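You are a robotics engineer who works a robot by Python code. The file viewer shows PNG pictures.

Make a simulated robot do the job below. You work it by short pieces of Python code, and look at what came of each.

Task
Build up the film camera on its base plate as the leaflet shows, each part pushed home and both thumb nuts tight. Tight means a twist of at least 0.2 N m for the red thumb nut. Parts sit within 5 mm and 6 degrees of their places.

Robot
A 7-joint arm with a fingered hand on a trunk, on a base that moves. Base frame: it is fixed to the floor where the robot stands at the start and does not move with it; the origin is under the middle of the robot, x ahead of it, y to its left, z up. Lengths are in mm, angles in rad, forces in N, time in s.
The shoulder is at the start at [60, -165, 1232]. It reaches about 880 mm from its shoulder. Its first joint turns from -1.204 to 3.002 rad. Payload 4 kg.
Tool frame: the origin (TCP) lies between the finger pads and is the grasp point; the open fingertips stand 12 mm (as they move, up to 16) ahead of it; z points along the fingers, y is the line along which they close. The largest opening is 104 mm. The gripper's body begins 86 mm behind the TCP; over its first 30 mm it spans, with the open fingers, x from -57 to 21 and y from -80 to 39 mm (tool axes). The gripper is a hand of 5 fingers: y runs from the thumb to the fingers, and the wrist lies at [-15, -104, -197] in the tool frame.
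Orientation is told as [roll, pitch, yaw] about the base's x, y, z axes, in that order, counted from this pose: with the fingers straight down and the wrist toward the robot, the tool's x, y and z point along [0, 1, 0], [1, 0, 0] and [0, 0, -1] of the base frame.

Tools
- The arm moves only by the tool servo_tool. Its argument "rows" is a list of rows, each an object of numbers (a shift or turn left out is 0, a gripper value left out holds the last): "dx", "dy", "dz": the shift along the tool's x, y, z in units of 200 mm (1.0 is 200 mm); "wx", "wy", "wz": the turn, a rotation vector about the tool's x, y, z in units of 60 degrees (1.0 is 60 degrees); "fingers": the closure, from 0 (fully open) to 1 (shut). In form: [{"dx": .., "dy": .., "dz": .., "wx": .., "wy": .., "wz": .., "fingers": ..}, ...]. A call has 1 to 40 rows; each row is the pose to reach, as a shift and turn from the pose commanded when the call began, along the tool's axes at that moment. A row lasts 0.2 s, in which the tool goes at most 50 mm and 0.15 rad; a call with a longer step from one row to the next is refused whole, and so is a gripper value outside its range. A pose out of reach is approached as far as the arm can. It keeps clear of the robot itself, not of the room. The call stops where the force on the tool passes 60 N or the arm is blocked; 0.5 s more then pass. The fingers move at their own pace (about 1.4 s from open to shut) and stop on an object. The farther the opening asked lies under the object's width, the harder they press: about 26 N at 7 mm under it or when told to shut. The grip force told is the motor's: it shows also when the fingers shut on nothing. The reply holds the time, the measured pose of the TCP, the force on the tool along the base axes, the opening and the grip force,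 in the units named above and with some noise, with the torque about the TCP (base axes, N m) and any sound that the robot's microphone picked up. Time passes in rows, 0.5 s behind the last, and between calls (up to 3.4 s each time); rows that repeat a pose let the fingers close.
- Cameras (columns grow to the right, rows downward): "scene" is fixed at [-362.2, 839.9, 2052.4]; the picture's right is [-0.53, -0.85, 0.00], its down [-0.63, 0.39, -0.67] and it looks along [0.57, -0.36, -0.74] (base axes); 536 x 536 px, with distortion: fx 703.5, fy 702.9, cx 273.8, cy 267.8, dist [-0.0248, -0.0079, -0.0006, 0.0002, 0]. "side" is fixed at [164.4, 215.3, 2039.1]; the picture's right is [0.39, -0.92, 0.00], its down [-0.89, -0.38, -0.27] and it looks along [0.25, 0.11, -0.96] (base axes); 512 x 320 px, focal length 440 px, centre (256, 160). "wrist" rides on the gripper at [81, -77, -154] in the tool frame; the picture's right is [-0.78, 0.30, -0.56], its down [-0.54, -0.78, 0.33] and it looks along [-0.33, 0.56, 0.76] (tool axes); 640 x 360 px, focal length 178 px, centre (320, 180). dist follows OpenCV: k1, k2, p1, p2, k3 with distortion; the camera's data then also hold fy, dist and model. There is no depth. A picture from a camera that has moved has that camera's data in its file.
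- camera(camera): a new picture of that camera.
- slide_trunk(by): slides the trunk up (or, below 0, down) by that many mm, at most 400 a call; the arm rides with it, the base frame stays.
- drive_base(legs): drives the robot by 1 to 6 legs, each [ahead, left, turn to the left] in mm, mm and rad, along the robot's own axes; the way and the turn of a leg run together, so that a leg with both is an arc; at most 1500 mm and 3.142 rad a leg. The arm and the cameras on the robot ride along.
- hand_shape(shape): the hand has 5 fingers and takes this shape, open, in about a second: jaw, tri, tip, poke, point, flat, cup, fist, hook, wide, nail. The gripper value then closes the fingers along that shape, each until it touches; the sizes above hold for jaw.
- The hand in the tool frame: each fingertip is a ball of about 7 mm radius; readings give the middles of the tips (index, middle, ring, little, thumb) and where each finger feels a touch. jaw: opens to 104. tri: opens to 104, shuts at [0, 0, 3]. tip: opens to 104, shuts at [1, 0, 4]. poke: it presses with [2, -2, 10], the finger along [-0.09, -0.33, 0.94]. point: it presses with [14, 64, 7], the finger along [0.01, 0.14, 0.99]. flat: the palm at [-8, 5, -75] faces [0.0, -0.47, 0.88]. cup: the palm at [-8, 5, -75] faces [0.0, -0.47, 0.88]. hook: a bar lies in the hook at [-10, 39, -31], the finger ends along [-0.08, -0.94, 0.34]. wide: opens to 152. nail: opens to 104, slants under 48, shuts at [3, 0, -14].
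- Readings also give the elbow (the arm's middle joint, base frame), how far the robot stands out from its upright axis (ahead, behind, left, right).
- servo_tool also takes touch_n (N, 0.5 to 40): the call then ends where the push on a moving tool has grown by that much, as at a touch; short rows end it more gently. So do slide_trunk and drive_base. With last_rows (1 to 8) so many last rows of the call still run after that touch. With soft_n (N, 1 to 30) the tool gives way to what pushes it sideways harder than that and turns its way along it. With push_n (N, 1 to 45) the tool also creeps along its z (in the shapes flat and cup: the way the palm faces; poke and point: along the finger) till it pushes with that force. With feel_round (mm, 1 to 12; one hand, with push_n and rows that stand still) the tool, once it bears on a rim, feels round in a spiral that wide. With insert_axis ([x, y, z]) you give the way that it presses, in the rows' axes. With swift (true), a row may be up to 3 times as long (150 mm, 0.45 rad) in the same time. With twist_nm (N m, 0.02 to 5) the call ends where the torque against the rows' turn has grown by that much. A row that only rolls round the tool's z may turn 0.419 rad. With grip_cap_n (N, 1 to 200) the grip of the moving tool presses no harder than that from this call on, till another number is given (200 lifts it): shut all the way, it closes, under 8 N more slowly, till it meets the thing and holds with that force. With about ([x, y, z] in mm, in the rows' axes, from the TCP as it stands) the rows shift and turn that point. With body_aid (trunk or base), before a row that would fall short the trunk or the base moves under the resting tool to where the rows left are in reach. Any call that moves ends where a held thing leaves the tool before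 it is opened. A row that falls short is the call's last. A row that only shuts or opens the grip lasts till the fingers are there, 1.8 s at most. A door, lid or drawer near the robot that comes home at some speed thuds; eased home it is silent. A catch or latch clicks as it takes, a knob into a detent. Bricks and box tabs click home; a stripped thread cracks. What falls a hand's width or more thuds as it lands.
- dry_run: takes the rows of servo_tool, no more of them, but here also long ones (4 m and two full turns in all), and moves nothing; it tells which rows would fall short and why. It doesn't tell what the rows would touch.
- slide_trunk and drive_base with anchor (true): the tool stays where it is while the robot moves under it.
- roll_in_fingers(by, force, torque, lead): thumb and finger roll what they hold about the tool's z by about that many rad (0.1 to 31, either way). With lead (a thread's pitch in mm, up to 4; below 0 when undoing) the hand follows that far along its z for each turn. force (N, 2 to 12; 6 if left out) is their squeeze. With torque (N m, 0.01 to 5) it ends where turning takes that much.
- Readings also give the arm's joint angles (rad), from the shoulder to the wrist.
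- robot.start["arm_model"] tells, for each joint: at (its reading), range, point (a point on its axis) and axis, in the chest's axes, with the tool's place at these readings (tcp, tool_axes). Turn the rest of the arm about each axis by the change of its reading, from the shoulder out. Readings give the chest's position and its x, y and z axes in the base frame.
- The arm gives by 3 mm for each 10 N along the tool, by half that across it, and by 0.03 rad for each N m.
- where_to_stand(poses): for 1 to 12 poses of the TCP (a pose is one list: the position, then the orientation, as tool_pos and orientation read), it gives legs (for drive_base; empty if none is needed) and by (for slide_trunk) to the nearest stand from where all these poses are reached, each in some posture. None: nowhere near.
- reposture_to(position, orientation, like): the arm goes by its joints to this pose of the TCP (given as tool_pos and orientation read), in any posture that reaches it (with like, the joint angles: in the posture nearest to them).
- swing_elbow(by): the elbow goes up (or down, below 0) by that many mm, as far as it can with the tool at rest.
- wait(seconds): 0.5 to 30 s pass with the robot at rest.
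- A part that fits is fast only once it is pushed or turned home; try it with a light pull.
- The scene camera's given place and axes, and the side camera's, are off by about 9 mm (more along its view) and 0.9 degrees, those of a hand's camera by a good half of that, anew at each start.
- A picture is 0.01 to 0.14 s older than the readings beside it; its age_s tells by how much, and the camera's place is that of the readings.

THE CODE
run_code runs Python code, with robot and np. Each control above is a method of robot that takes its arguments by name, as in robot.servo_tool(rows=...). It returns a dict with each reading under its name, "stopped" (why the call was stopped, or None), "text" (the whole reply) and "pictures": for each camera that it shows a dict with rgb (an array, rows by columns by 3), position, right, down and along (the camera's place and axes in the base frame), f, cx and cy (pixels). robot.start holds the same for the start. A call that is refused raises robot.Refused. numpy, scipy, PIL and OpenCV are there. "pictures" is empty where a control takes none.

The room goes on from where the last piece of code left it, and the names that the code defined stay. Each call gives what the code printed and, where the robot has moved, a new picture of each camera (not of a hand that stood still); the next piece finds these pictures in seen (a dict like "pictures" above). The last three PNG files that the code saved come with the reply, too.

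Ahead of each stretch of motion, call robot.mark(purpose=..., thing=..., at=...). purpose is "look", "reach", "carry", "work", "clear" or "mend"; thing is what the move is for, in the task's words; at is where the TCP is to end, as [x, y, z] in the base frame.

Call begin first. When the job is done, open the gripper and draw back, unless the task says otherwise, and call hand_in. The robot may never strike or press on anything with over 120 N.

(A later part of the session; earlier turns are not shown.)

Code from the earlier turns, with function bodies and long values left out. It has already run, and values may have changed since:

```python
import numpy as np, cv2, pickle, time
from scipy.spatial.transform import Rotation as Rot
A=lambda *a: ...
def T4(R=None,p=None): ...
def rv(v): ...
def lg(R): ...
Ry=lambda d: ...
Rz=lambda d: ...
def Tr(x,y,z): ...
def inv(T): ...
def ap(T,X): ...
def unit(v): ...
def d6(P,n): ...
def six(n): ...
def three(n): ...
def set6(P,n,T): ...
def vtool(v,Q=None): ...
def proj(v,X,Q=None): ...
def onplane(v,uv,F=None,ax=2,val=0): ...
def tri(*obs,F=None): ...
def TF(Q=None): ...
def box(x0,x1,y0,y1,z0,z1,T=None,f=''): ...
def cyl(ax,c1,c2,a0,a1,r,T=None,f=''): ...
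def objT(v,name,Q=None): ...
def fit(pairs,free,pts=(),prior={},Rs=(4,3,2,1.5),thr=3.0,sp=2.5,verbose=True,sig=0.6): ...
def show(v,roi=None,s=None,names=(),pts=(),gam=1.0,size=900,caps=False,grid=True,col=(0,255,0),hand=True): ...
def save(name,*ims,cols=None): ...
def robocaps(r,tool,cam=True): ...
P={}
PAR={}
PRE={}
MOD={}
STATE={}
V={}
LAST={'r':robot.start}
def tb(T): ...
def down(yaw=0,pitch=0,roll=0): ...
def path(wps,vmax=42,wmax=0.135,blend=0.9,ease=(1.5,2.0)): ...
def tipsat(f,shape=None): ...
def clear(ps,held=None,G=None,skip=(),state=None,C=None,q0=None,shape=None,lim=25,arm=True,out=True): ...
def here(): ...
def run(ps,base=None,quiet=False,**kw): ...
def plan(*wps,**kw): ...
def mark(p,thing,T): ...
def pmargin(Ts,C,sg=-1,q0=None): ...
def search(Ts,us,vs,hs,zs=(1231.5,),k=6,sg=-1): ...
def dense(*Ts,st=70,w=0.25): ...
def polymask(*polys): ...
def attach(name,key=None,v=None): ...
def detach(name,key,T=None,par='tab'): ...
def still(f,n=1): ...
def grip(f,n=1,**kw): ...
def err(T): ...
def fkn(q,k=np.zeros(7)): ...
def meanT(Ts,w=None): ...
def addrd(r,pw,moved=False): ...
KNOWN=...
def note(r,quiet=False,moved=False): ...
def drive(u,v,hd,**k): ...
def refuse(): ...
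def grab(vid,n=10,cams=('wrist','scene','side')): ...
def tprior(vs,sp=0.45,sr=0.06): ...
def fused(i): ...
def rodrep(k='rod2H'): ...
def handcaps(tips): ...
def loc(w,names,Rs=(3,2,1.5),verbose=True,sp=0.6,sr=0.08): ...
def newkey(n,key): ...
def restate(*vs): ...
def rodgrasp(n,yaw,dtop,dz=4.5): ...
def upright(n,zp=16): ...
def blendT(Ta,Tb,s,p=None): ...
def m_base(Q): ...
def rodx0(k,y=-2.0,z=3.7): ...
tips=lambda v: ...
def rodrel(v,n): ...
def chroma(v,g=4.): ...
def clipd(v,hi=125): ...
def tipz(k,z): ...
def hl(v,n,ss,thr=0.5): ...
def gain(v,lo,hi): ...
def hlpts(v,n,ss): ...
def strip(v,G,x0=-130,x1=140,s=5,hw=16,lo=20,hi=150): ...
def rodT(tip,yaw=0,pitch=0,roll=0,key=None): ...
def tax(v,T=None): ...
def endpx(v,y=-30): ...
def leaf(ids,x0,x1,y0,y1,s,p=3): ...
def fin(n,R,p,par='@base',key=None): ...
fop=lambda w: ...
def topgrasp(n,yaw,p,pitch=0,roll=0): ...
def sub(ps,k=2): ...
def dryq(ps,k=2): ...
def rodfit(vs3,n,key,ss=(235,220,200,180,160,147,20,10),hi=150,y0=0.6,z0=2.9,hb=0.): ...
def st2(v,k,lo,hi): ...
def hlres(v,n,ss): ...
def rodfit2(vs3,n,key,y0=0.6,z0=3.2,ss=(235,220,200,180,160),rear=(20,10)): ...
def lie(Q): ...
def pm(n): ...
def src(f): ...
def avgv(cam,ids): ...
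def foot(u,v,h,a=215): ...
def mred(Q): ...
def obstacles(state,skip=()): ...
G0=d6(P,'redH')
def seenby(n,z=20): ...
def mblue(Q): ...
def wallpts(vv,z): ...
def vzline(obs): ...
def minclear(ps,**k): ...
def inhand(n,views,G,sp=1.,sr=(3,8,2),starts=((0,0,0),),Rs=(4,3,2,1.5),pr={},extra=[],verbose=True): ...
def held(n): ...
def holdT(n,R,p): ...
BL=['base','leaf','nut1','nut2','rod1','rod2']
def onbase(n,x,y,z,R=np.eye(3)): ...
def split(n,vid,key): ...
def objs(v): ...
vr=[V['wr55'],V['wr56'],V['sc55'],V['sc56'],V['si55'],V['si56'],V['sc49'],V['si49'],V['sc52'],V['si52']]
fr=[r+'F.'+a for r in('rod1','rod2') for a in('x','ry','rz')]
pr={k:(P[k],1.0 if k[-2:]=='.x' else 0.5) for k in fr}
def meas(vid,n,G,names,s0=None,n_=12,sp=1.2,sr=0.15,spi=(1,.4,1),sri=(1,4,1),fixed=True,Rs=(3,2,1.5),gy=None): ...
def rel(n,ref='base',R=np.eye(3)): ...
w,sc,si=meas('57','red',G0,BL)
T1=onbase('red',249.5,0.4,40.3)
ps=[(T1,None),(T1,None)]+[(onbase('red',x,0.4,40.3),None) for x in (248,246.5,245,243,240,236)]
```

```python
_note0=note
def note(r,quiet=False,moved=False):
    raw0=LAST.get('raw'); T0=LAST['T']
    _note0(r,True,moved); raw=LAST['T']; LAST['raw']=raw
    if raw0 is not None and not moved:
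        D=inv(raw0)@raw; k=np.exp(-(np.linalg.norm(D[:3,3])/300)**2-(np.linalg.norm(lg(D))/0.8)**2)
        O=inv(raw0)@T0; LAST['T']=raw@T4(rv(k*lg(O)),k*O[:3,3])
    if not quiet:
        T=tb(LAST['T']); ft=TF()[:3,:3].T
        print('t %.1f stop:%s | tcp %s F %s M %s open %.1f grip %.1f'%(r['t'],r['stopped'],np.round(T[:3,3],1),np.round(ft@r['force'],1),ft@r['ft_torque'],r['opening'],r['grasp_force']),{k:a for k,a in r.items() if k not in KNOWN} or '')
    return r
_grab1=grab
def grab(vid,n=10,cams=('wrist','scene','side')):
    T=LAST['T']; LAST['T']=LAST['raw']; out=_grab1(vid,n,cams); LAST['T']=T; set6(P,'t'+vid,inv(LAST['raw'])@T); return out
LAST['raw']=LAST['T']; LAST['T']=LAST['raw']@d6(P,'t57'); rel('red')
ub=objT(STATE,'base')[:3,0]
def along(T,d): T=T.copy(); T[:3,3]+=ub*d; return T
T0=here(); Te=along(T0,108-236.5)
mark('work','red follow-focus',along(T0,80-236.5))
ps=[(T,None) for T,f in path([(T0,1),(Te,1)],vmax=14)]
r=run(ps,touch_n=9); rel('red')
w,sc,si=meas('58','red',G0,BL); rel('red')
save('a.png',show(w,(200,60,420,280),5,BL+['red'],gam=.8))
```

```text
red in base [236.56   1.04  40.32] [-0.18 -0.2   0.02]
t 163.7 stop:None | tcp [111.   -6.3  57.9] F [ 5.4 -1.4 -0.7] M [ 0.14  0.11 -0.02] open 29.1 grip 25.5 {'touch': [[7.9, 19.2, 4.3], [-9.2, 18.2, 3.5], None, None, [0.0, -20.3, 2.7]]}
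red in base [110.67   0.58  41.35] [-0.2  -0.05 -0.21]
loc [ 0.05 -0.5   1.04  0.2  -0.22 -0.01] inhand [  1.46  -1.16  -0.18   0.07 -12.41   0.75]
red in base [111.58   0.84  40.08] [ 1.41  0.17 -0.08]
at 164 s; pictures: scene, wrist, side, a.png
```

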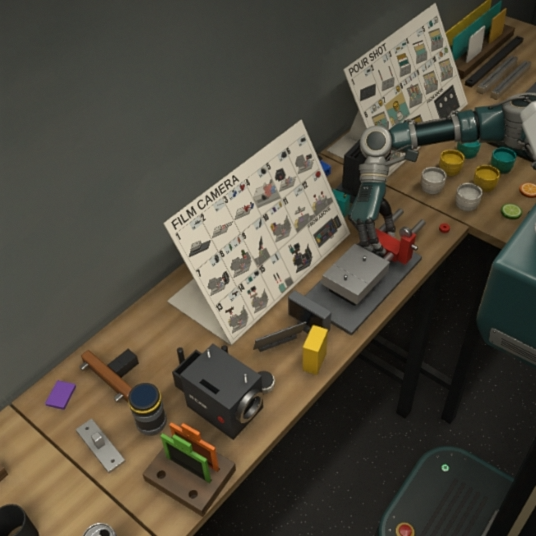

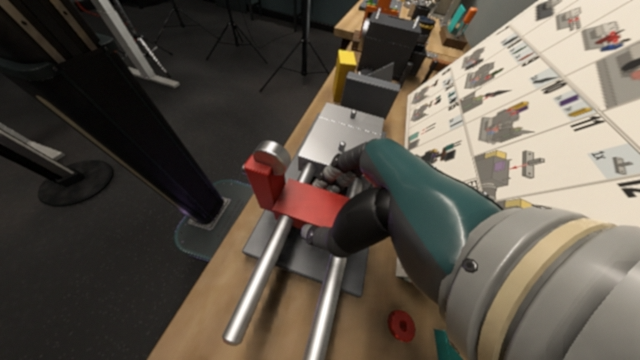

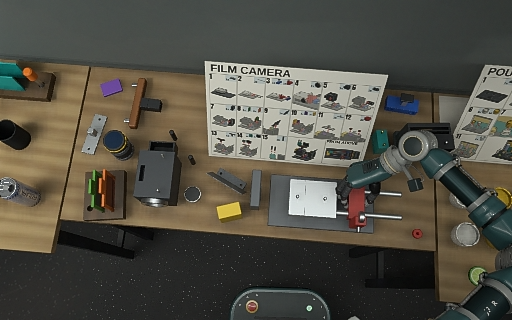

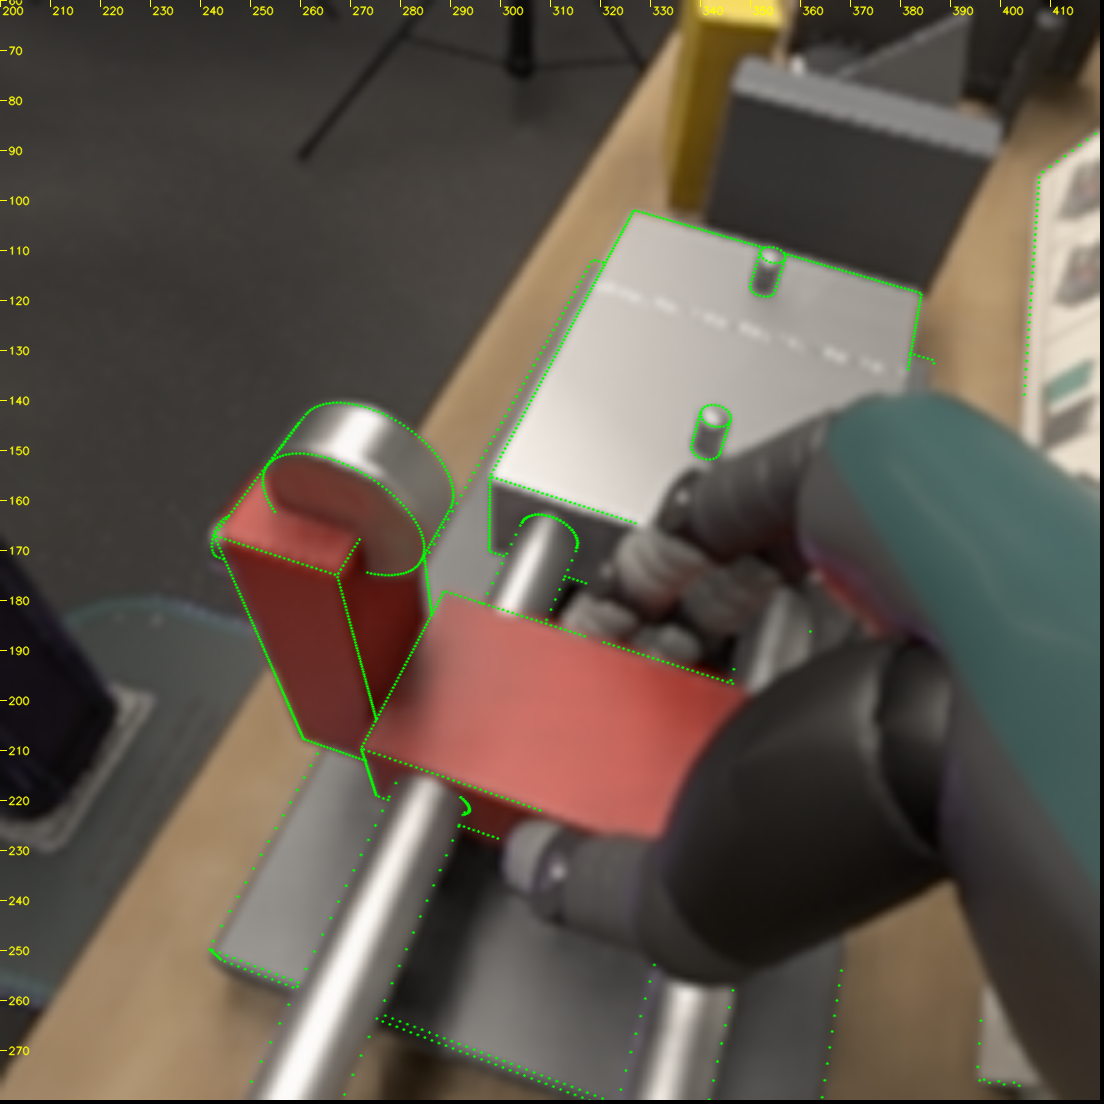

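```python
save('a.png',show(sc,(335,205,425,285),11,['base'],gam=.7,caps=False))
save('b.png',show(si,(315,160,395,240),11,['base'],gam=.7),show(V['si57'],(375,165,440,240),9,gam=.7,caps=True))
clear([(here(),None)],held='red',arm=False)
```

```text
clear(1): rod2* -4(HELD@0), rod1* -4(HELD@0), rod1 4(mid@0), rod2 4(idx@0), base 7(mid@0), mat 22(wrist@0)
at 164 s; pictures: a.png, b.png
```

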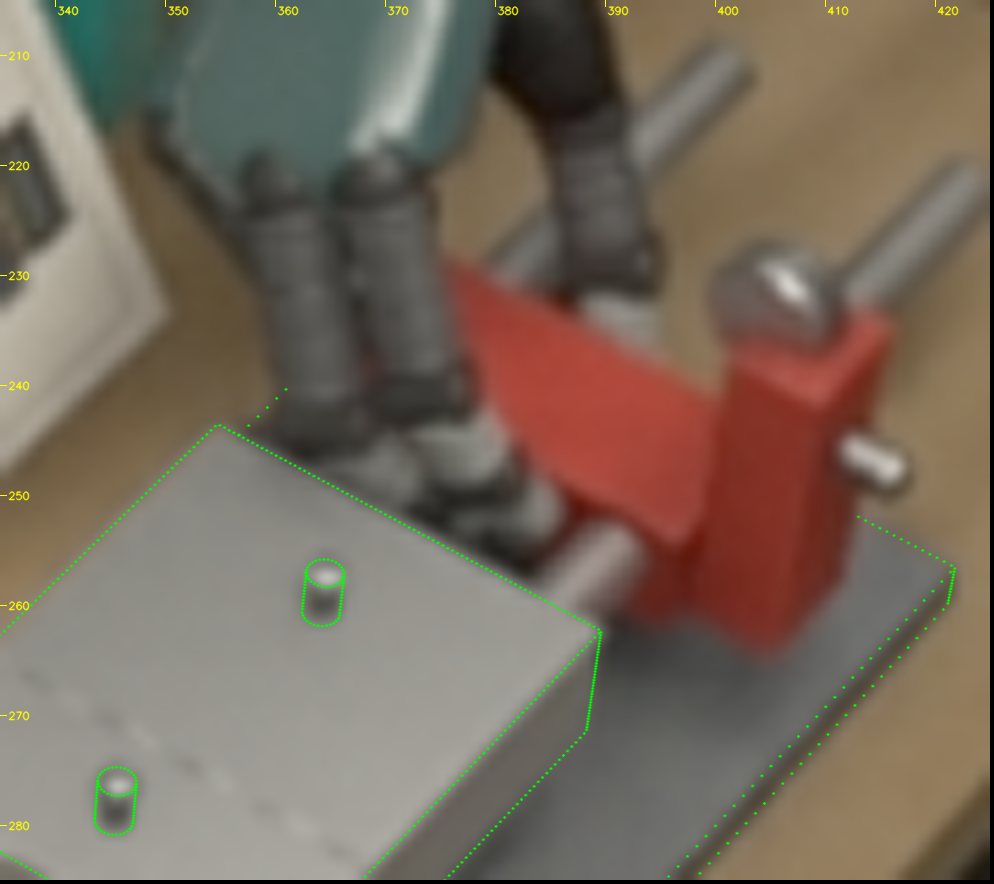

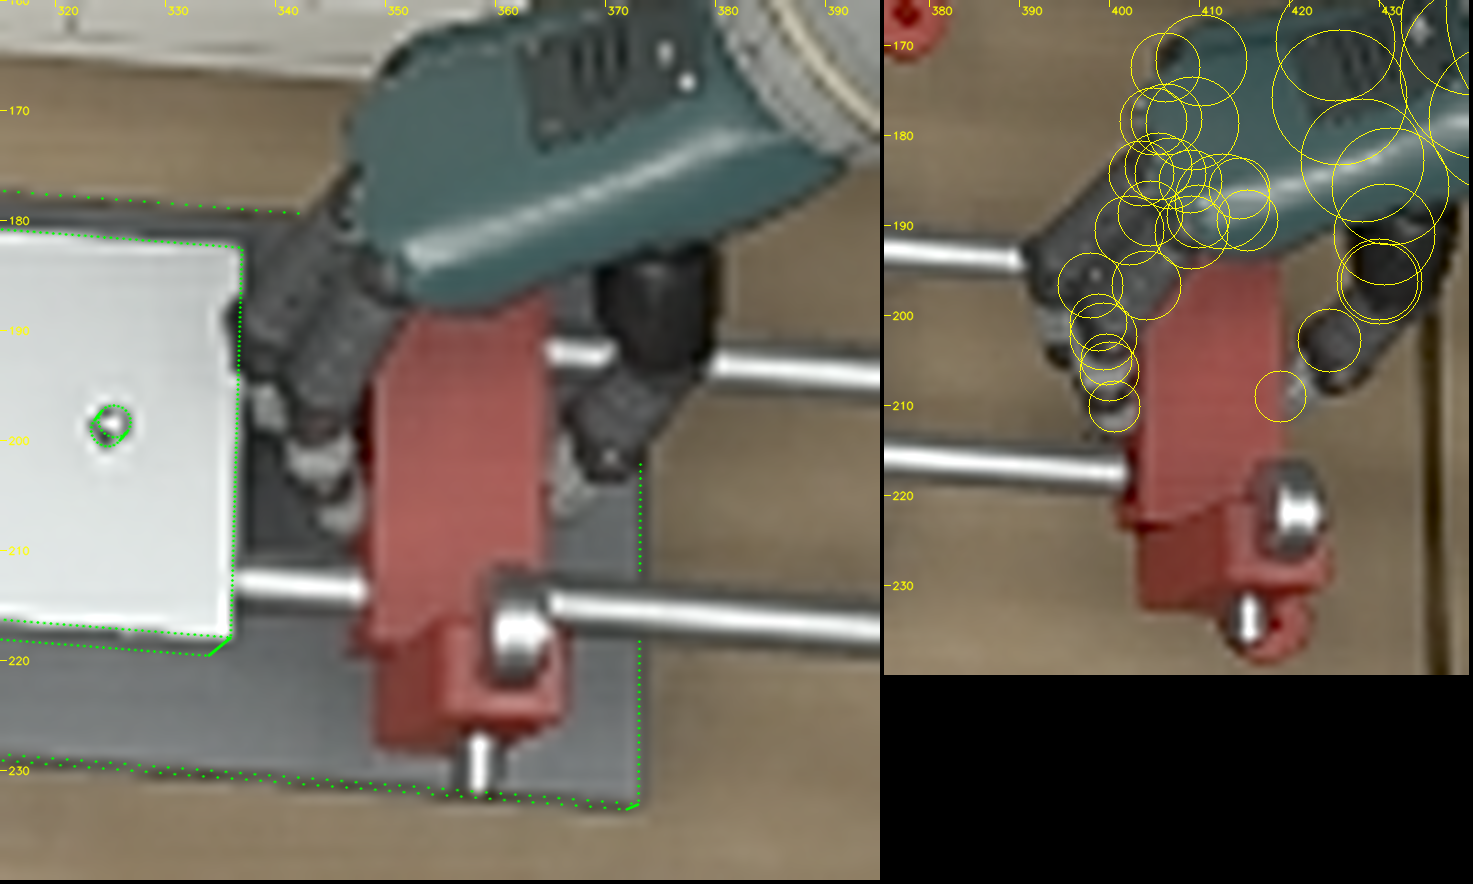

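```python
Tt=vtool(V['wr57'])
for nm,a,b in [('mid PIP',(393.5,193),(399.5,208)),('idx PIP',(400.5,198.5),(410,204.5)),('idx DIP',(400.5,207.5),(412,214)),('thumb IP',(424.5,205),(426,194))]:
    print(nm,tri((V['si57'],a),(V['sc57'],b),F=Tt))
print(V['wr57']['r']['fingertips'])
def handcaps(tips):
    tips=np.array(tips,float); c=[(A(-15,-104,-200),A(-15,-66,-147),46,42),(A(2,-45,-120),A(8,20,-86),20,13),(A(-33,-45,-120),A(-44,16,-86),20,13),(A(-15,-45,-120),A(-18,24,-88),24,13)]
    for t,k,bu in zip(tips[:4],[A(11,26,-76),A(-10,28,-76),A(-29,26,-77),A(-46,24,-80)],(14,21,16,10)):
        if t[2]<-40: c+=[(k,A(k[0]*.6+t[0]*.4,20,-40),10,9.5),(A(k[0]*.6+t[0]*.4,20,-40),A(t[0],-6,-43),9.5,9)]; continue
        d=t-k; L=np.linalg.norm(d); n=unit(np.cross(d,[1,0,0])); m=k+d*0.62+n*bu*np.clip(1-(L-80)/22,0.3,1.1)
        c+=[(k,m,10,9.5),(m,t,9.5,7.5)]
    t=tips[4]; k=A(0,-26,-88); d=t-k; n=-unit(np.cross(d,[1,0,0])); m=k+d*0.5+n*16
    c+=[(k,m,16,12),(m,t,12,7.5)]
    return c
for k in('si57','sc57'): V[k]['caps']=robocaps(V[k]['r'],Tt,True)
save('a.png',show(V['si57'],(375,150,470,240),8,gam=.7,caps=True),show(V['sc57'],(375,130,460,240),7,gam=.7,caps=True))
clear([(here(),None)],held='red',arm=False)
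```

```text
mid PIP (array([ -9.71,  50.09, -38.06]), array([ 0.3,  0.8, -0.8, -0.2]))
idx PIP (array([  9.17,  35.47, -38.97]), array([ 0.4,  1.4, -1.3, -0.3]))
idx DIP (array([ 3.85, 27.54, -6.73]), array([-0.3, -1. ,  0.9,  0.2]))
thumb IP (array([ 13.46, -25.49, -29.35]), array([ 0.2,  0.5, -0.5, -0.1]))
[[6.9, 23.3, 4.8], [-9.2, 23.2, 3.8], [-24.7, -3.8, -65.6], [-36.6, -5.6, -70.6], [0.2, -24.7, 3.2]]
clear(1): rod2* -4(HELD@0), rod1* -4(HELD@0), base -2(mid@0), rod1 4(mid@0), rod2 4(idx@0), mat 22(wrist@0)
at 164 s; pictures: a.png
```

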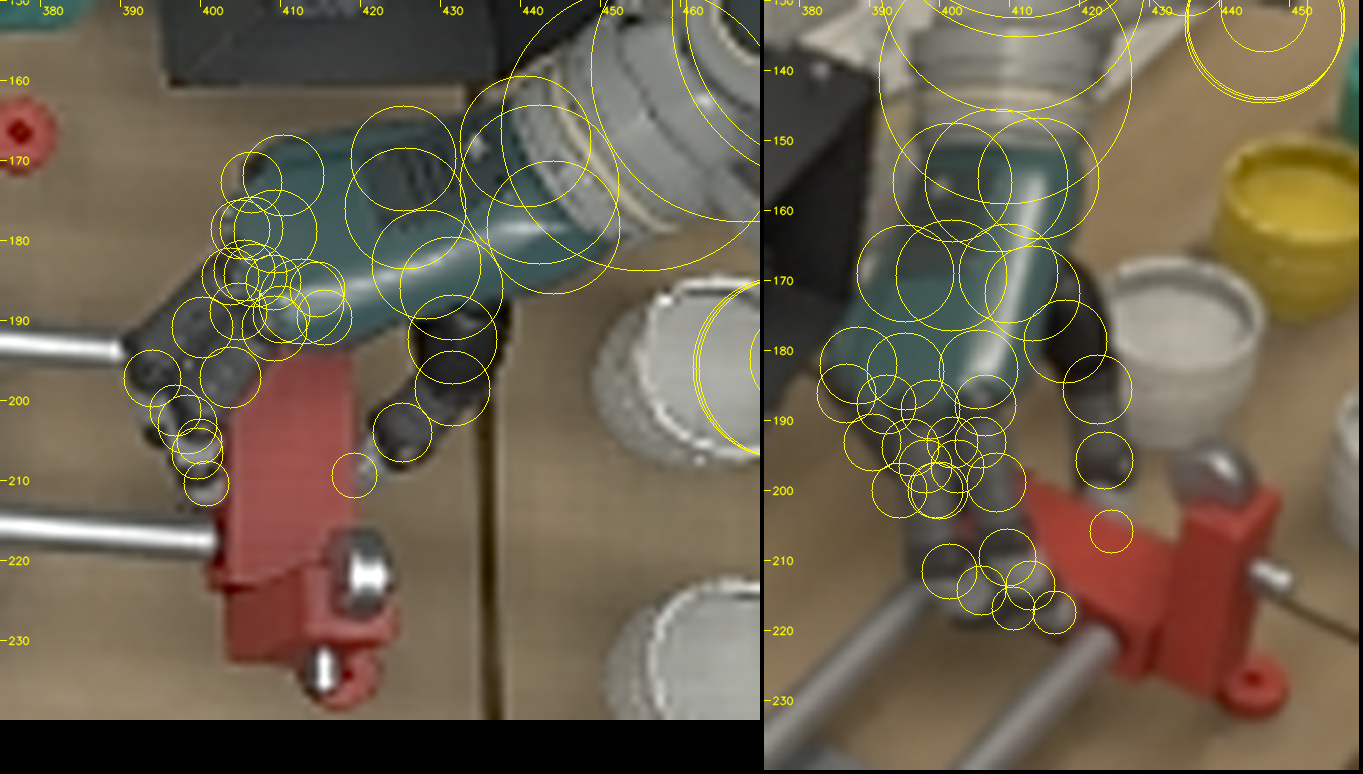

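```python
BF=objT(STATE,'base'); fin('red',np.eye(3),(111.5,0.3,40.4),key='red1')
print(np.round(Rot.from_matrix((tb(here())[:3,:3].T@down(90)).T).as_euler('xyz',degrees=True),1))
def thumbT(p,R,f): return BF@T4(R,p)@Tr(*-tipsat(f)[4])
def Rp(pitch,roll): return Ry(pitch)@down(90,0,roll)
print(ap(inv(BF)@here(),LAST['r']['fingertips']))
fo=0.53
W1=thumbT((145,-4.5,56),Rp(10,27),fo); W2=thumbT((141.5,-3,54),Rp(36,22),fo); W3=thumbT((104,-3,54),Rp(36,22),fo)
ps=[(T,f) for T,f in path([(here(),0.62),(W1,fo),(W2,fo)],vmax=15,blend=0.5)]
for p in ps: clear([p],arm=False,lim=14)
clear(path([(W2,fo),(W3,fo)],vmax=10),skip=('red',)); print(dryq(ps+[(W3,fo)],1))
```

```text
[-0.5 29.4 -0.6]
[[ 87.49 -10.53  55.26]
 [ 87.4    4.    48.23]
 [114.42  51.77 100.9 ]
 [116.1   64.61  99.41]
 [136.61  -3.83  52.93]]
clear(1): red -1(idx@0), base 0(mid@0), rod2 5(idx@0), rod1 6(mid@0)
clear(1): red 0(idx@0), base 7(mid@0), rod2 8(idx@0), rod1 12(mid@0)
clear(1): red 2(mid@0), rod2 10(thumb@0), base 13(mid@0)
clear(1): red 5(mid@0), rod2 11(thumb@0), mat 14(wrist@0), rod1 14(thumb@0)
clear(1): red 4(thumb@0), mat 8(wrist@0), rod2 11(thumb@0), rod1 13(thumb@0)
clear(1): red 3(thumb@0), mat 5(wrist@0), rod2 11(thumb@0), rod1 11(thumb@0)
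clear(1): red 2(thumb@0), mat 5(wrist@0), rod1 11(thumb@0), rod2 12(thumb@0)
clear(6): mat 1(forearm@5), rod1 11(thumb@5), base 11(mid@5), rod2 12(thumb@0) | ik err 0.000, margins [1.95 1.41 1.46 0.93 0.27 0.64 1.58], qend [ 0.8   1.01 -1.06  1.58  2.53 -1.3  -1.35]
OK
at 164 s; pictures: scene, wrist, side
```

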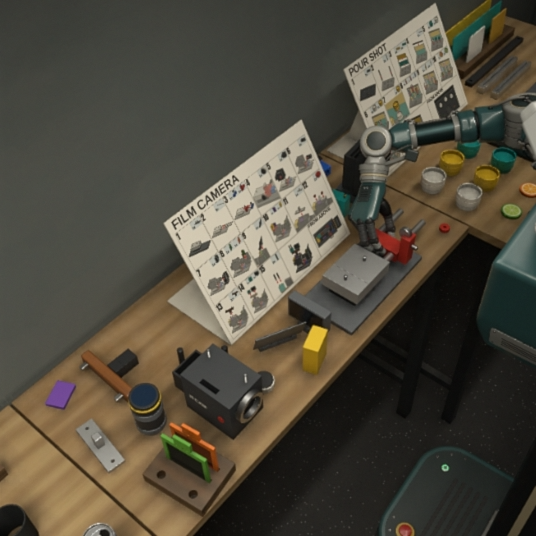

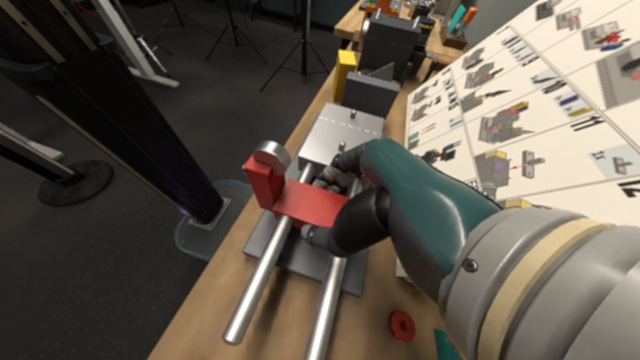

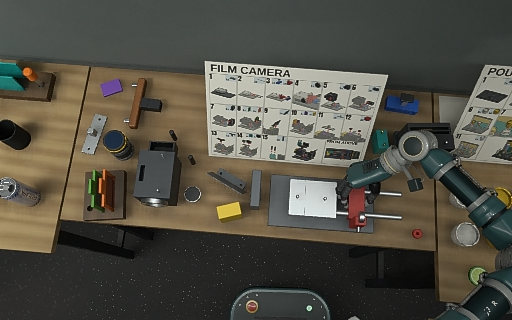

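```python
W1=thumbT((145,-4,56),Rp(10,22),fo); W2=thumbT((141.5,-1,54),Rp(33,7),fo); W3=thumbT((100,-1,54),Rp(33,7),fo)
ps=[(T,f) for T,f in path([(here(),0.62),(W1,fo),(W2,fo)],vmax=15,blend=0.5)]
b1=clear(ps[1:]); b2=clear(path([(W2,fo),(W3,fo)],vmax=10),skip=('red',)); s_=dryq(ps+[(W3,fo)],1); print(s_)
if s_=='OK' and b1.get('mat',(99,))[0]>14 and b2.get('mat',(99,))[0]>14:
    run(ps)
    run(path([(here(),fo),(W3,fo)],vmax=4.5,ease=(1,1)),touch_n=9)
    w,sc,si=grab('59',10); loc(w,BL,sp=1.2,sr=.15)
    print(ap(inv(BF)@here(),LAST['r']['fingertips'])[4])
    P['red1.x']=80; fit([(w,['red']),(sc,['red']),(si,['red'])],six('red1'),prior={k:(P[k],3 if k[-2:]=='.x' else 1) for k in six('red1')},sp=1.8)
    save('a.png',show(w,(200,60,420,280),5,BL+['red'],gam=.8))
```

```text
clear(6): red -0(idx@0), base 7(mid@0), rod2 7(idx@0), rod1 11(mid@0) | ik err 0.000, margins [1.76 1.33 1.11 0.77 0.26 0.75 1.43], qend [ 0.87  1.23 -1.2   1.74  2.61 -1.06 -1.57]
clear(6): base 8(mid@5), rod2 14(thumb@0), rod1 15(thumb@5) | ik err 0.001, margins [2.01 1.34 1.35 0.72 0.26 0.95 1.43], qend [ 0.85  1.16 -1.18  1.8   2.53 -0.98 -1.48]
OK
t 165.5 stop:None | tcp [114.3  -3.5  72.3] F [-1.1  0.6 -0.4] M [0.04 0.01 0.01] open 49.0 grip 0.1 
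t 168.0 stop:None | tcp [78.  -4.8 74.9] F [7.2 0.7 2.8] M [ 0.01 -0.22 -0.05] open 51.6 grip 0.1 {'touch': [None, None, None, None, [-0.3, -31.2, 5.7]]}
loc [-0.37 -0.14  0.49 -0.04 -0.09 -0.  ]
[105.26  -0.47  52.93]
n 719 med|e| 0.30 red1.x=79.49(0.31) red1.y=0.43(0.15) red1.z=40.27(0.18) red1.rx=0.51(0.14) red1.ry=0.81(0.23) red1.rz=0.33(0.30)
at 168 s; pictures: scene, wrist, side, a.png
```

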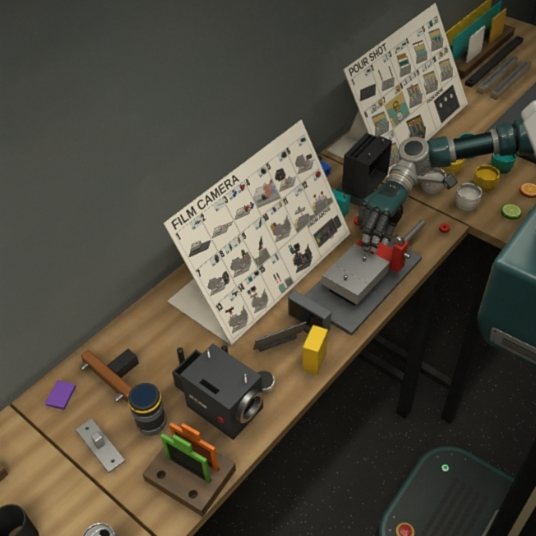

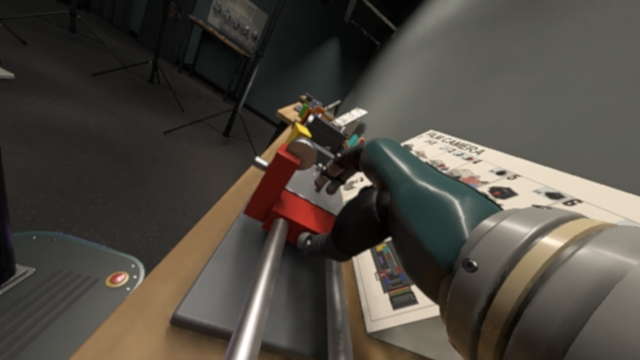

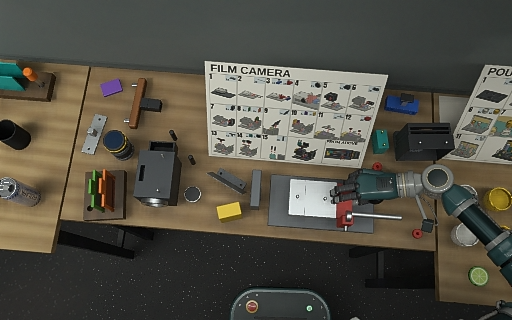

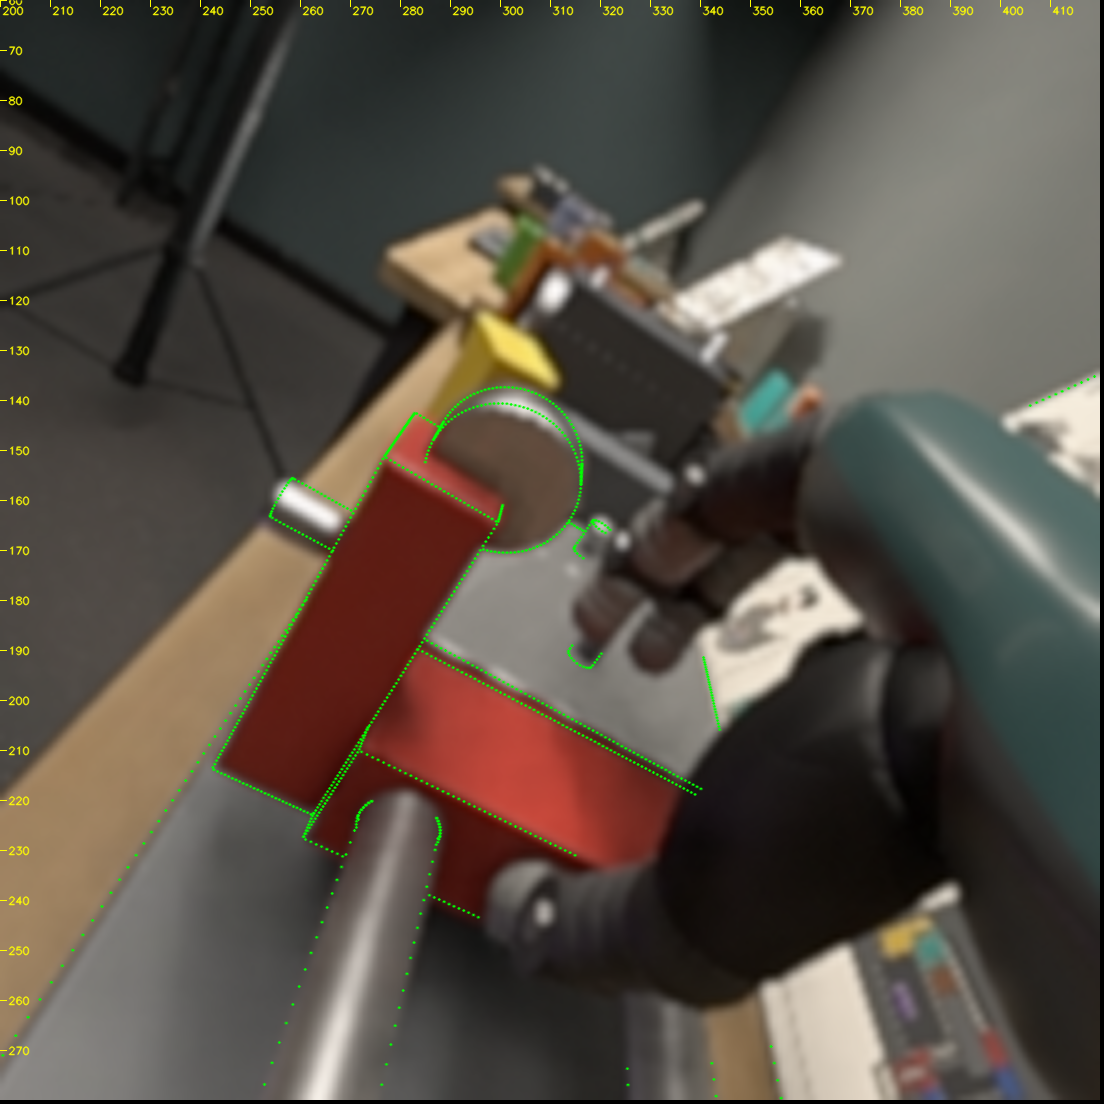

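```python
fit([(w,['red']),(V['wr58'],['red']),(sc,['red']),(si,['red'])],['r.pz','r.pl','r.pr'],prior={'r.pr':(4,.3)},sp=1.5)
SC=avgv('sc',['43','44','45','46','47','48','49','50','51','52']); SI=avgv('si',['43','44','45','46','47','48','49','50','51','52'])
w31=V['wr31']; F=objT(STATE,'mat')
for nm,a,b in [('rear top L',(29.5,39.5),(407.6,123.3)),('rear top R',(213,4.5),(449.7,123.3)),('hood top L',(178.8,149.5),(409.7,149.3)),('hood top R',(286.5,71.2),(454.6,148.9)),('hood bot L',(185.5,198.8),(396,160.6)),('pin L',(190,91.2),(420.1,142.3)),('pin R',(263,53.2),(446.7,142.1))]:
    print(nm,*tri((w31,a),(SI,b),F=F))
for nm,a in [('hood rear L',(103.8,97.5)),('hood rear R',(253,37)),('slot1',(76.5,57.5)),('slot1b',(90.5,68.5)),('slot1R',(220.5,18.5)),('slot2',(101.5,77)),('slot2b',(114.5,86.5)),('slot2R',(234,31))]: print(nm,onplane(w31,a,F,2,146))
save('a.png',show(gain(V['wr56'],5,110),(400,150,600,340),4),show(gain(V['wr49'],5,110),(340,85,420,150),8))
save('b.png',show(gain(V['wr32'],10,130),(0,0,320,220),4))
```

```text
n 1383 med|e| 0.31 r.pz=49.19(0.60) r.pl=13.27(0.89) r.pr=4.07(0.26)
rear top L [  4.02 -52.06 145.77] [ 0. -0. -0.  0.]
rear top R [  1.6   52.77 144.19] [ 0.1  0.  -0.3 -0.4]
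hood top L [ 76.14 -58.04 159.98] [-0.  0.  0. -0.]
hood top R [ 69.36  57.38 145.29] [ 0.   0.  -0.  -0.2]
hood bot L [ 69.47 -52.    34.8 ] [-0.  -0.   0.   0.1]
pin L [ 58.77 -32.51 162.51] [ 0.  -0.  -0.1 -0.1]
pin R [ 56.25  33.59 159.06] [ 0.1  0.  -0.1 -0.3]
hood rear L [ 35.31 -53.89 146.  ]
hood rear R [ 34.39  56.93 146.  ]
slot1 [ 15.7  -46.34 146.  ]
slot1b [ 21.84 -46.59 146.  ]
slot1R [ 14.38  44.67 146.  ]
slot2 [ 26.77 -46.74 146.  ]
slot2b [ 32.56 -46.7  146.  ]
slot2R [ 25.57  45.31 146.  ]
at 168 s; pictures: a.png, b.png
```

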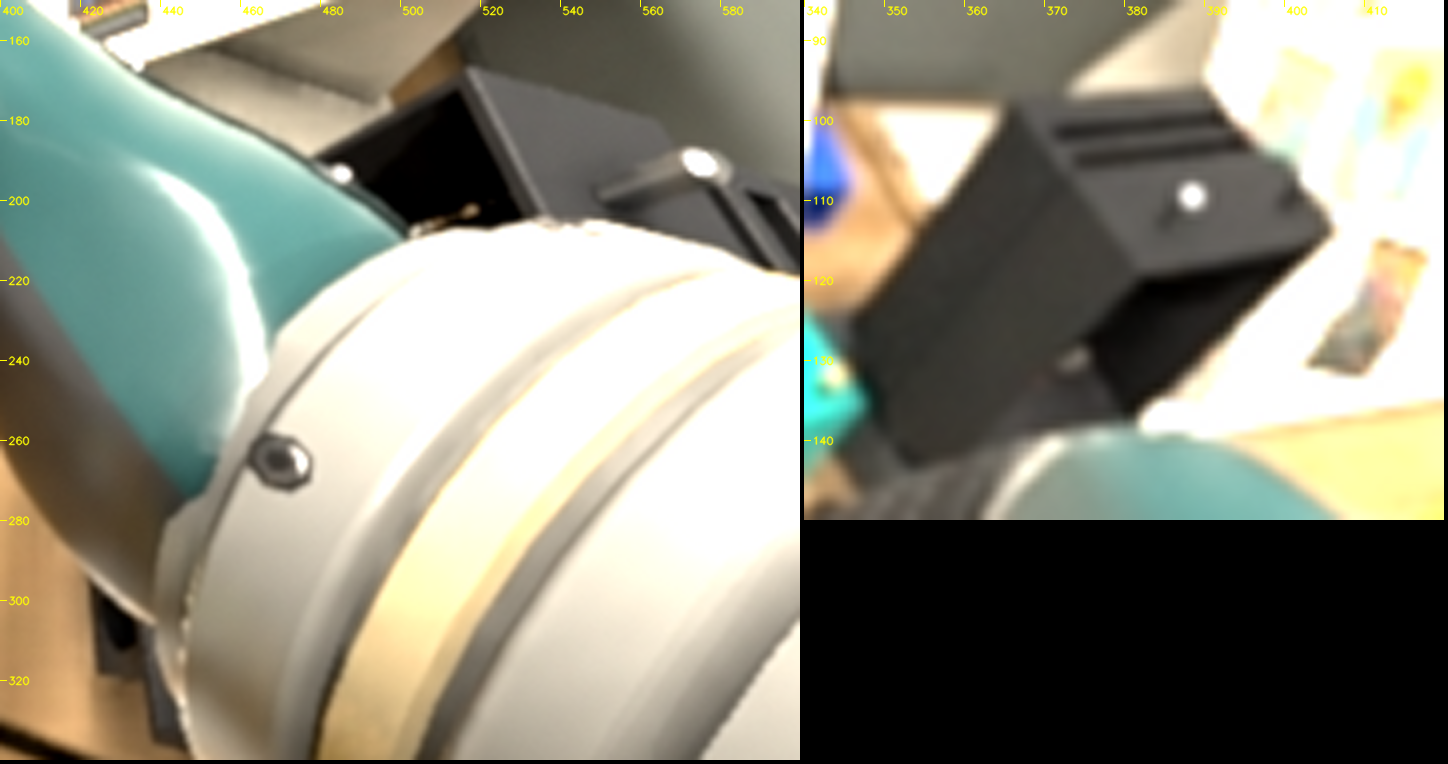

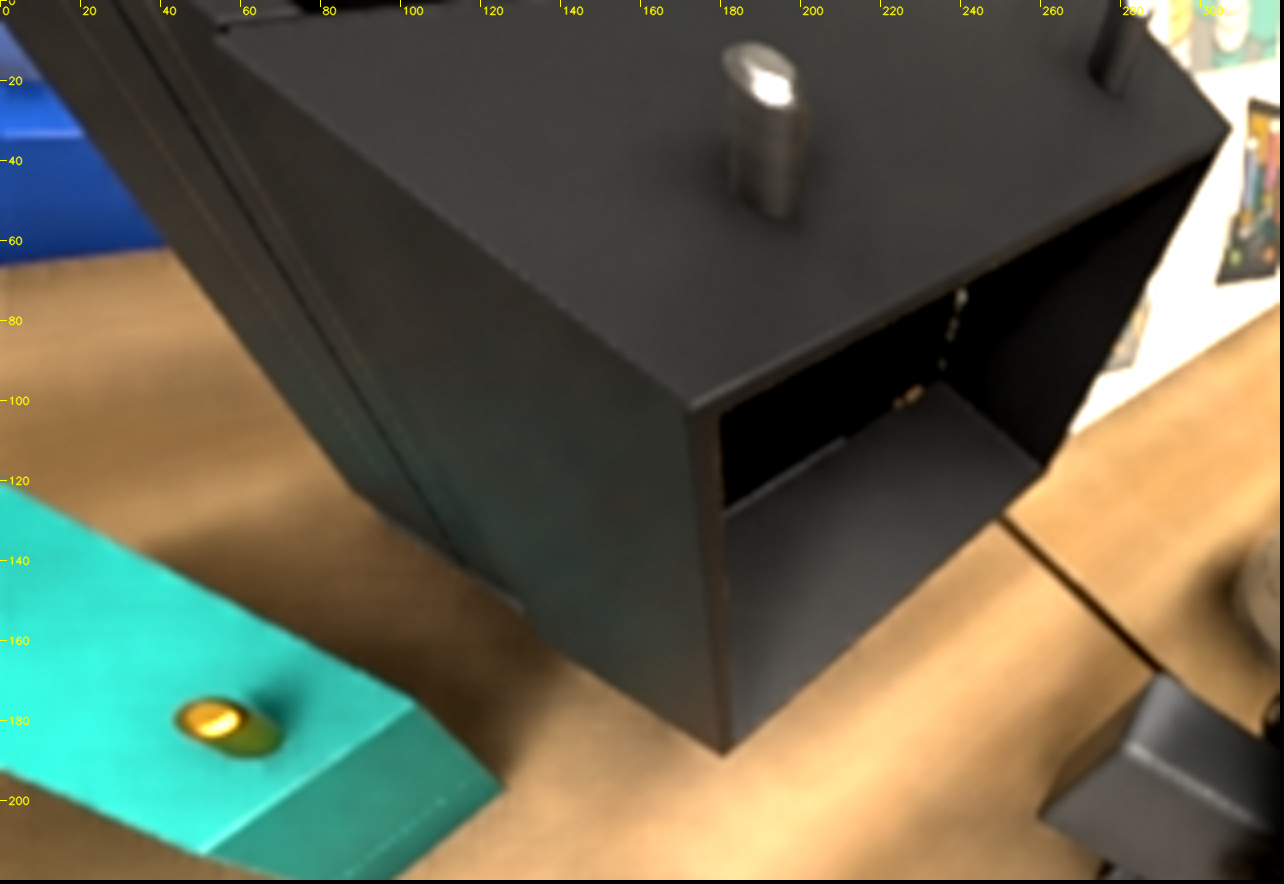

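```python
T_=objT(STATE,'mat')@T4(Rz(0.8),(3,0.8,0)); set6(P,'mat0',tb(T_))
P.update({'m.xs':32,'m.L':66,'m.wy':52.5,'m.z0':30,'m.z1':145,'m.hy':55,'m.h0':30,'m.h1':145,'m.c0':-8,'m.c1':42,'m.cb':44,'m.ch':24,'m.s1':12,'m.s2':23,'m.sw':7,'m.sy':46,'m.px':53,'m.py':32.5,'m.pr':2.5,'m.ph':14})
def mmat(Q):
    g=lambda k:Q['m.'+k]
    return [box(0,g('xs'),-g('wy'),g('wy'),g('z0'),g('z1')),box(g('xs'),g('L'),-g('hy'),g('hy'),g('h0'),g('h1')),box(g('c0'),g('c1'),-g('cb'),g('cb'),0,g('ch'))]+\
      [cyl('z',g('px'),s*g('py'),g('h1'),g('h1')+g('ph'),g('pr'),f='s') for s in(-1,1)]+[box(g(k),g(k)+g('sw'),-g('sy'),g('sy'),g('z1')+.01,g('z1')+.01) for k in('s1','s2')]+\
      [cyl('x',y,Q['r.hz'],x,x,7.9,f='s') for y in(-30,30) for x in(g('c0')-.01,g('c1')+.01)]
MOD['mat']=mmat
G_=lambda v:gain(v,5,140)
vm=[G_(V[k]) for k in('wr10','wr11','wr31','wr32','wr42','wr49','wr38','wr20')]+[G_(SC),G_(SI)]
fm=three('mat0')+[k for k in P if k.startswith('m.') and k[2:] in('xs','L','wy','z0','z1','hy','h0','h1','c0','c1','cb','ch','s1','s2','sw','sy','px','py','pr','ph')]
pr={k:(P[k],3) for k in fm}; pr['m.pr']=(2.5,.3)
fit([(v,['mat']) for v in vm],fm,prior=pr,Rs=(5,4,3,2,1.5),sp=2.5)
save('a.png',show(vm[2],(0,0,320,220),4,['mat']))
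save('b.png',*[show(v,'mat',None,['mat'],size=470) for v in (vm[0],vm[1],vm[4],vm[5],vm[-2],vm[-1])],cols=3)
```

```text
n 3733 med|e| 0.27 mat0.x=271.62(0.08) mat0.y=193.92(0.12) mat0.rz=-85.30(0.03) m.z0=42.71(0.49) m.px=55.43(0.32) m.py=32.43(0.36) m.ph=11.45(0.33) m.s1=11.94(0.07) m.s2=22.88(0.07) m.sw=6.68(0.04) m.xs=31.24(0.13) m.L=69.52(0.11) m.wy=52.33(0.08) m.z1=143.63(0.10) m.hy=55.39(0.07) m.h0=40.78(0.28) m.h1=145.98(0.06) m.c0=-15.85(0.84) m.c1=53.67(0.44) m.cb=45.11(0.25) m.ch=24.21(0.60) m.sy=47.38(0.10) m.pr=2.42(0.18)
at 168 s; pictures: a.png, b.png
```

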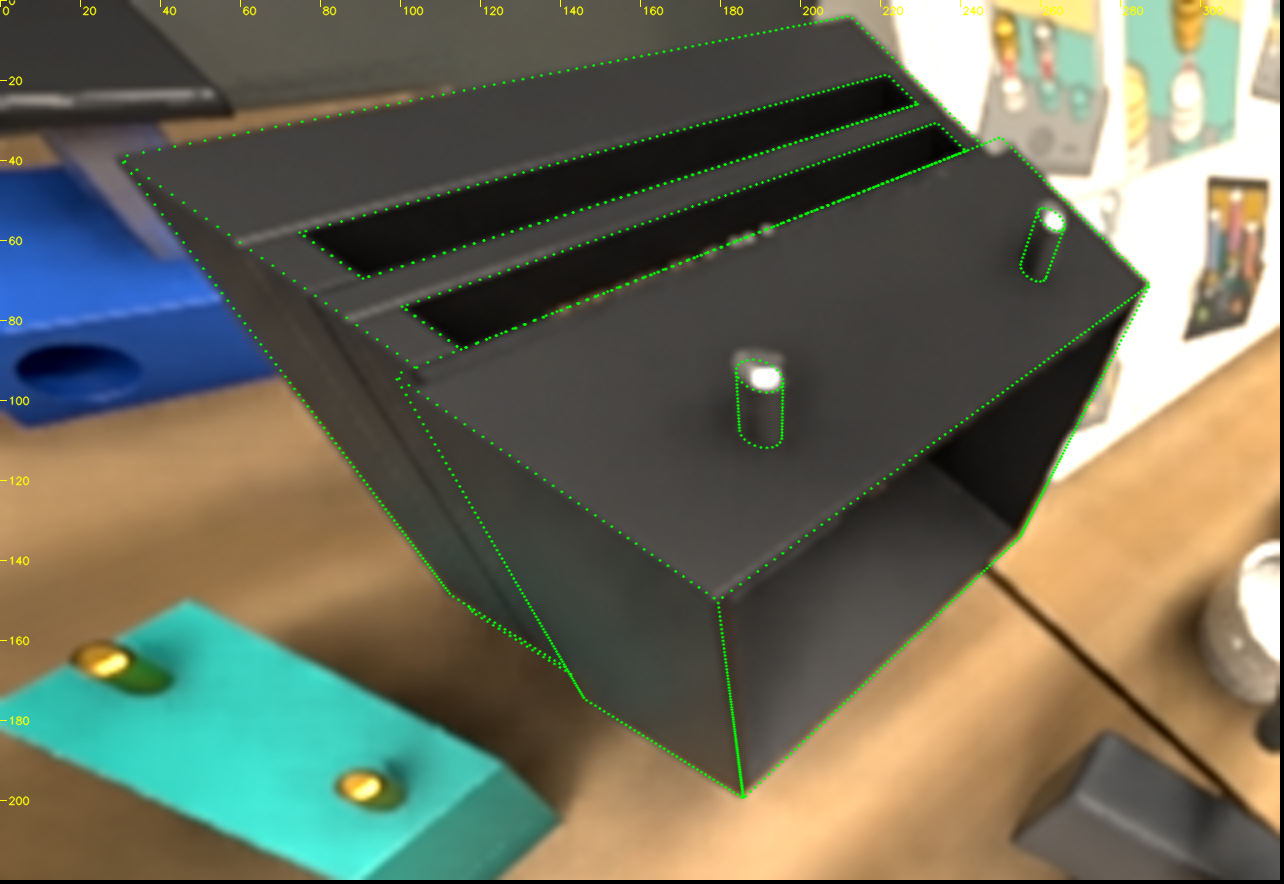

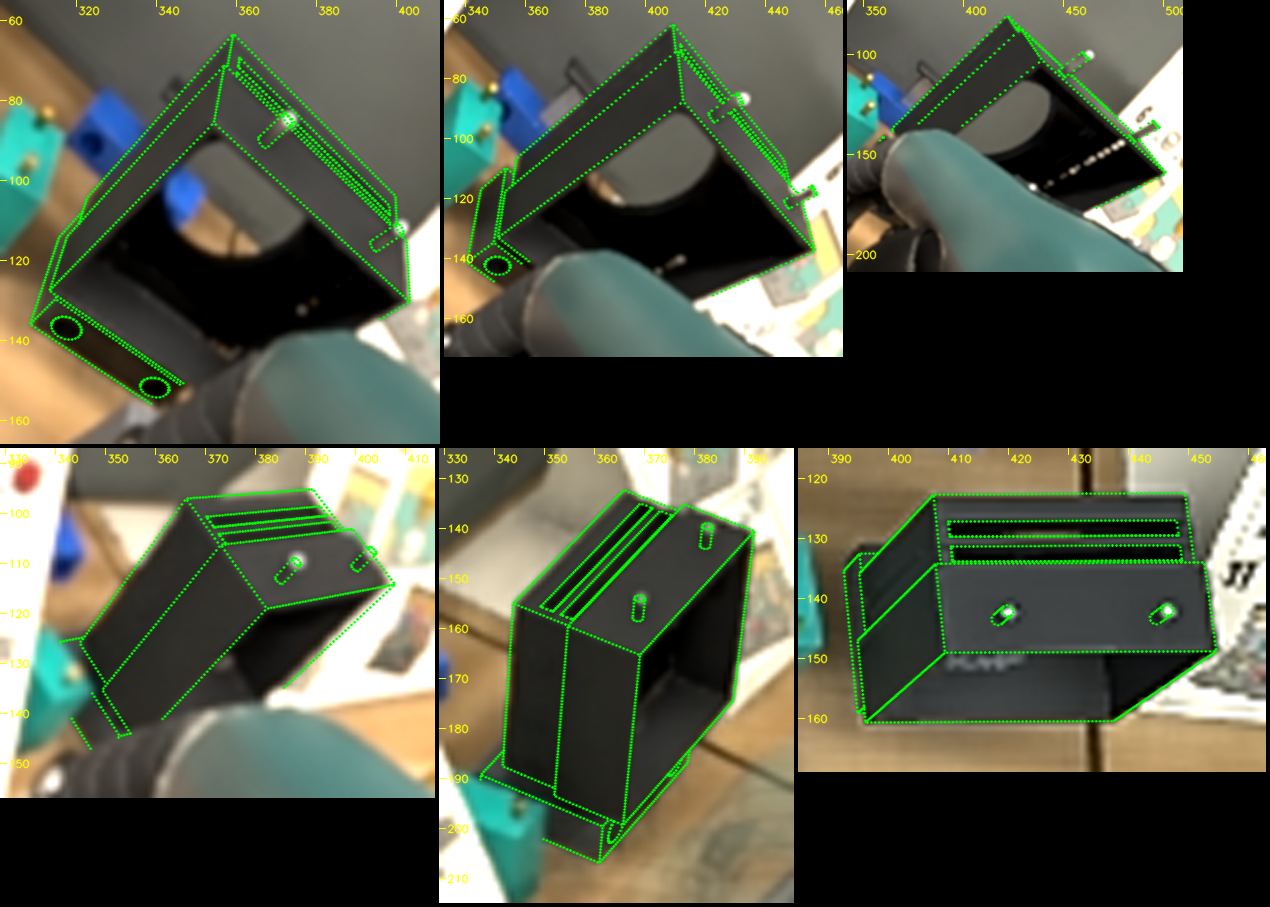

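```python
P['m.xs']=33; P['m.ph']=14
def handcaps(tips):
    tips=np.array(tips,float); c=[(A(-15,-84,-168),A(-15,-66,-145),35,33),(A(2,-45,-120),A(8,20,-86),18,13),(A(-33,-45,-120),A(-44,16,-86),18,13),(A(-15,-45,-120),A(-18,24,-88),22,13)]
    for t,k,bu in zip(tips[:4],[A(11,26,-76),A(-10,28,-76),A(-29,26,-77),A(-46,24,-80)],(14,22,16,10)):
        if t[2]<-40: c+=[(k,A(k[0]*.6+t[0]*.4,20,-40),10,9.5),(A(k[0]*.6+t[0]*.4,20,-40),A(t[0],-6,-43),9.5,9)]; continue
        d=t-k; L=np.linalg.norm(d); n=unit(np.cross(d,[1,0,0])); m=k+d*0.56+n*bu*np.clip(1-(L-80)/22,0.3,1.1)
        c+=[(k,m,10,9.5),(m,t,9.5,7.5)]
    t=tips[4]; k=A(0,-26,-88); d=t-k; n=-unit(np.cross(d,[1,0,0])); m=k+d*0.5+n*16
    c+=[(k,m,16,12),(m,t,12,7.5)]
    return c+[(A(-15,-104,-197),A(-15,-104.1,-197.1),43,43)]
HTAG=['wrist','palm','palm','palm','idx','idx','mid','mid','ring','ring','lit','lit','thumb','thumb','wjoint','cam','strut']
CAMCAPS=[(A(83,-80,-158),A(85,-84,-163),21,21),(A(81,-80,-158),A(20,-85,-165),10,10)]
ims=[]
for k in('si59','sc59','si53','sc53','sc51','si49'):
    v=V[k]; Tt=vtool(V['wr'+k[2:]]); v['caps']=robocaps(v['r'],Tt,True); c=proj(v,ap(Tt,[10,-60,-130]))
    ims.append(show(v,(c[0]-55,c[1]-55,c[0]+55,c[1]+55),5,gam=.7,caps=True,grid=False))
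save('a.png',*ims,cols=3)
```

```text
at 168 s; pictures: a.png
```

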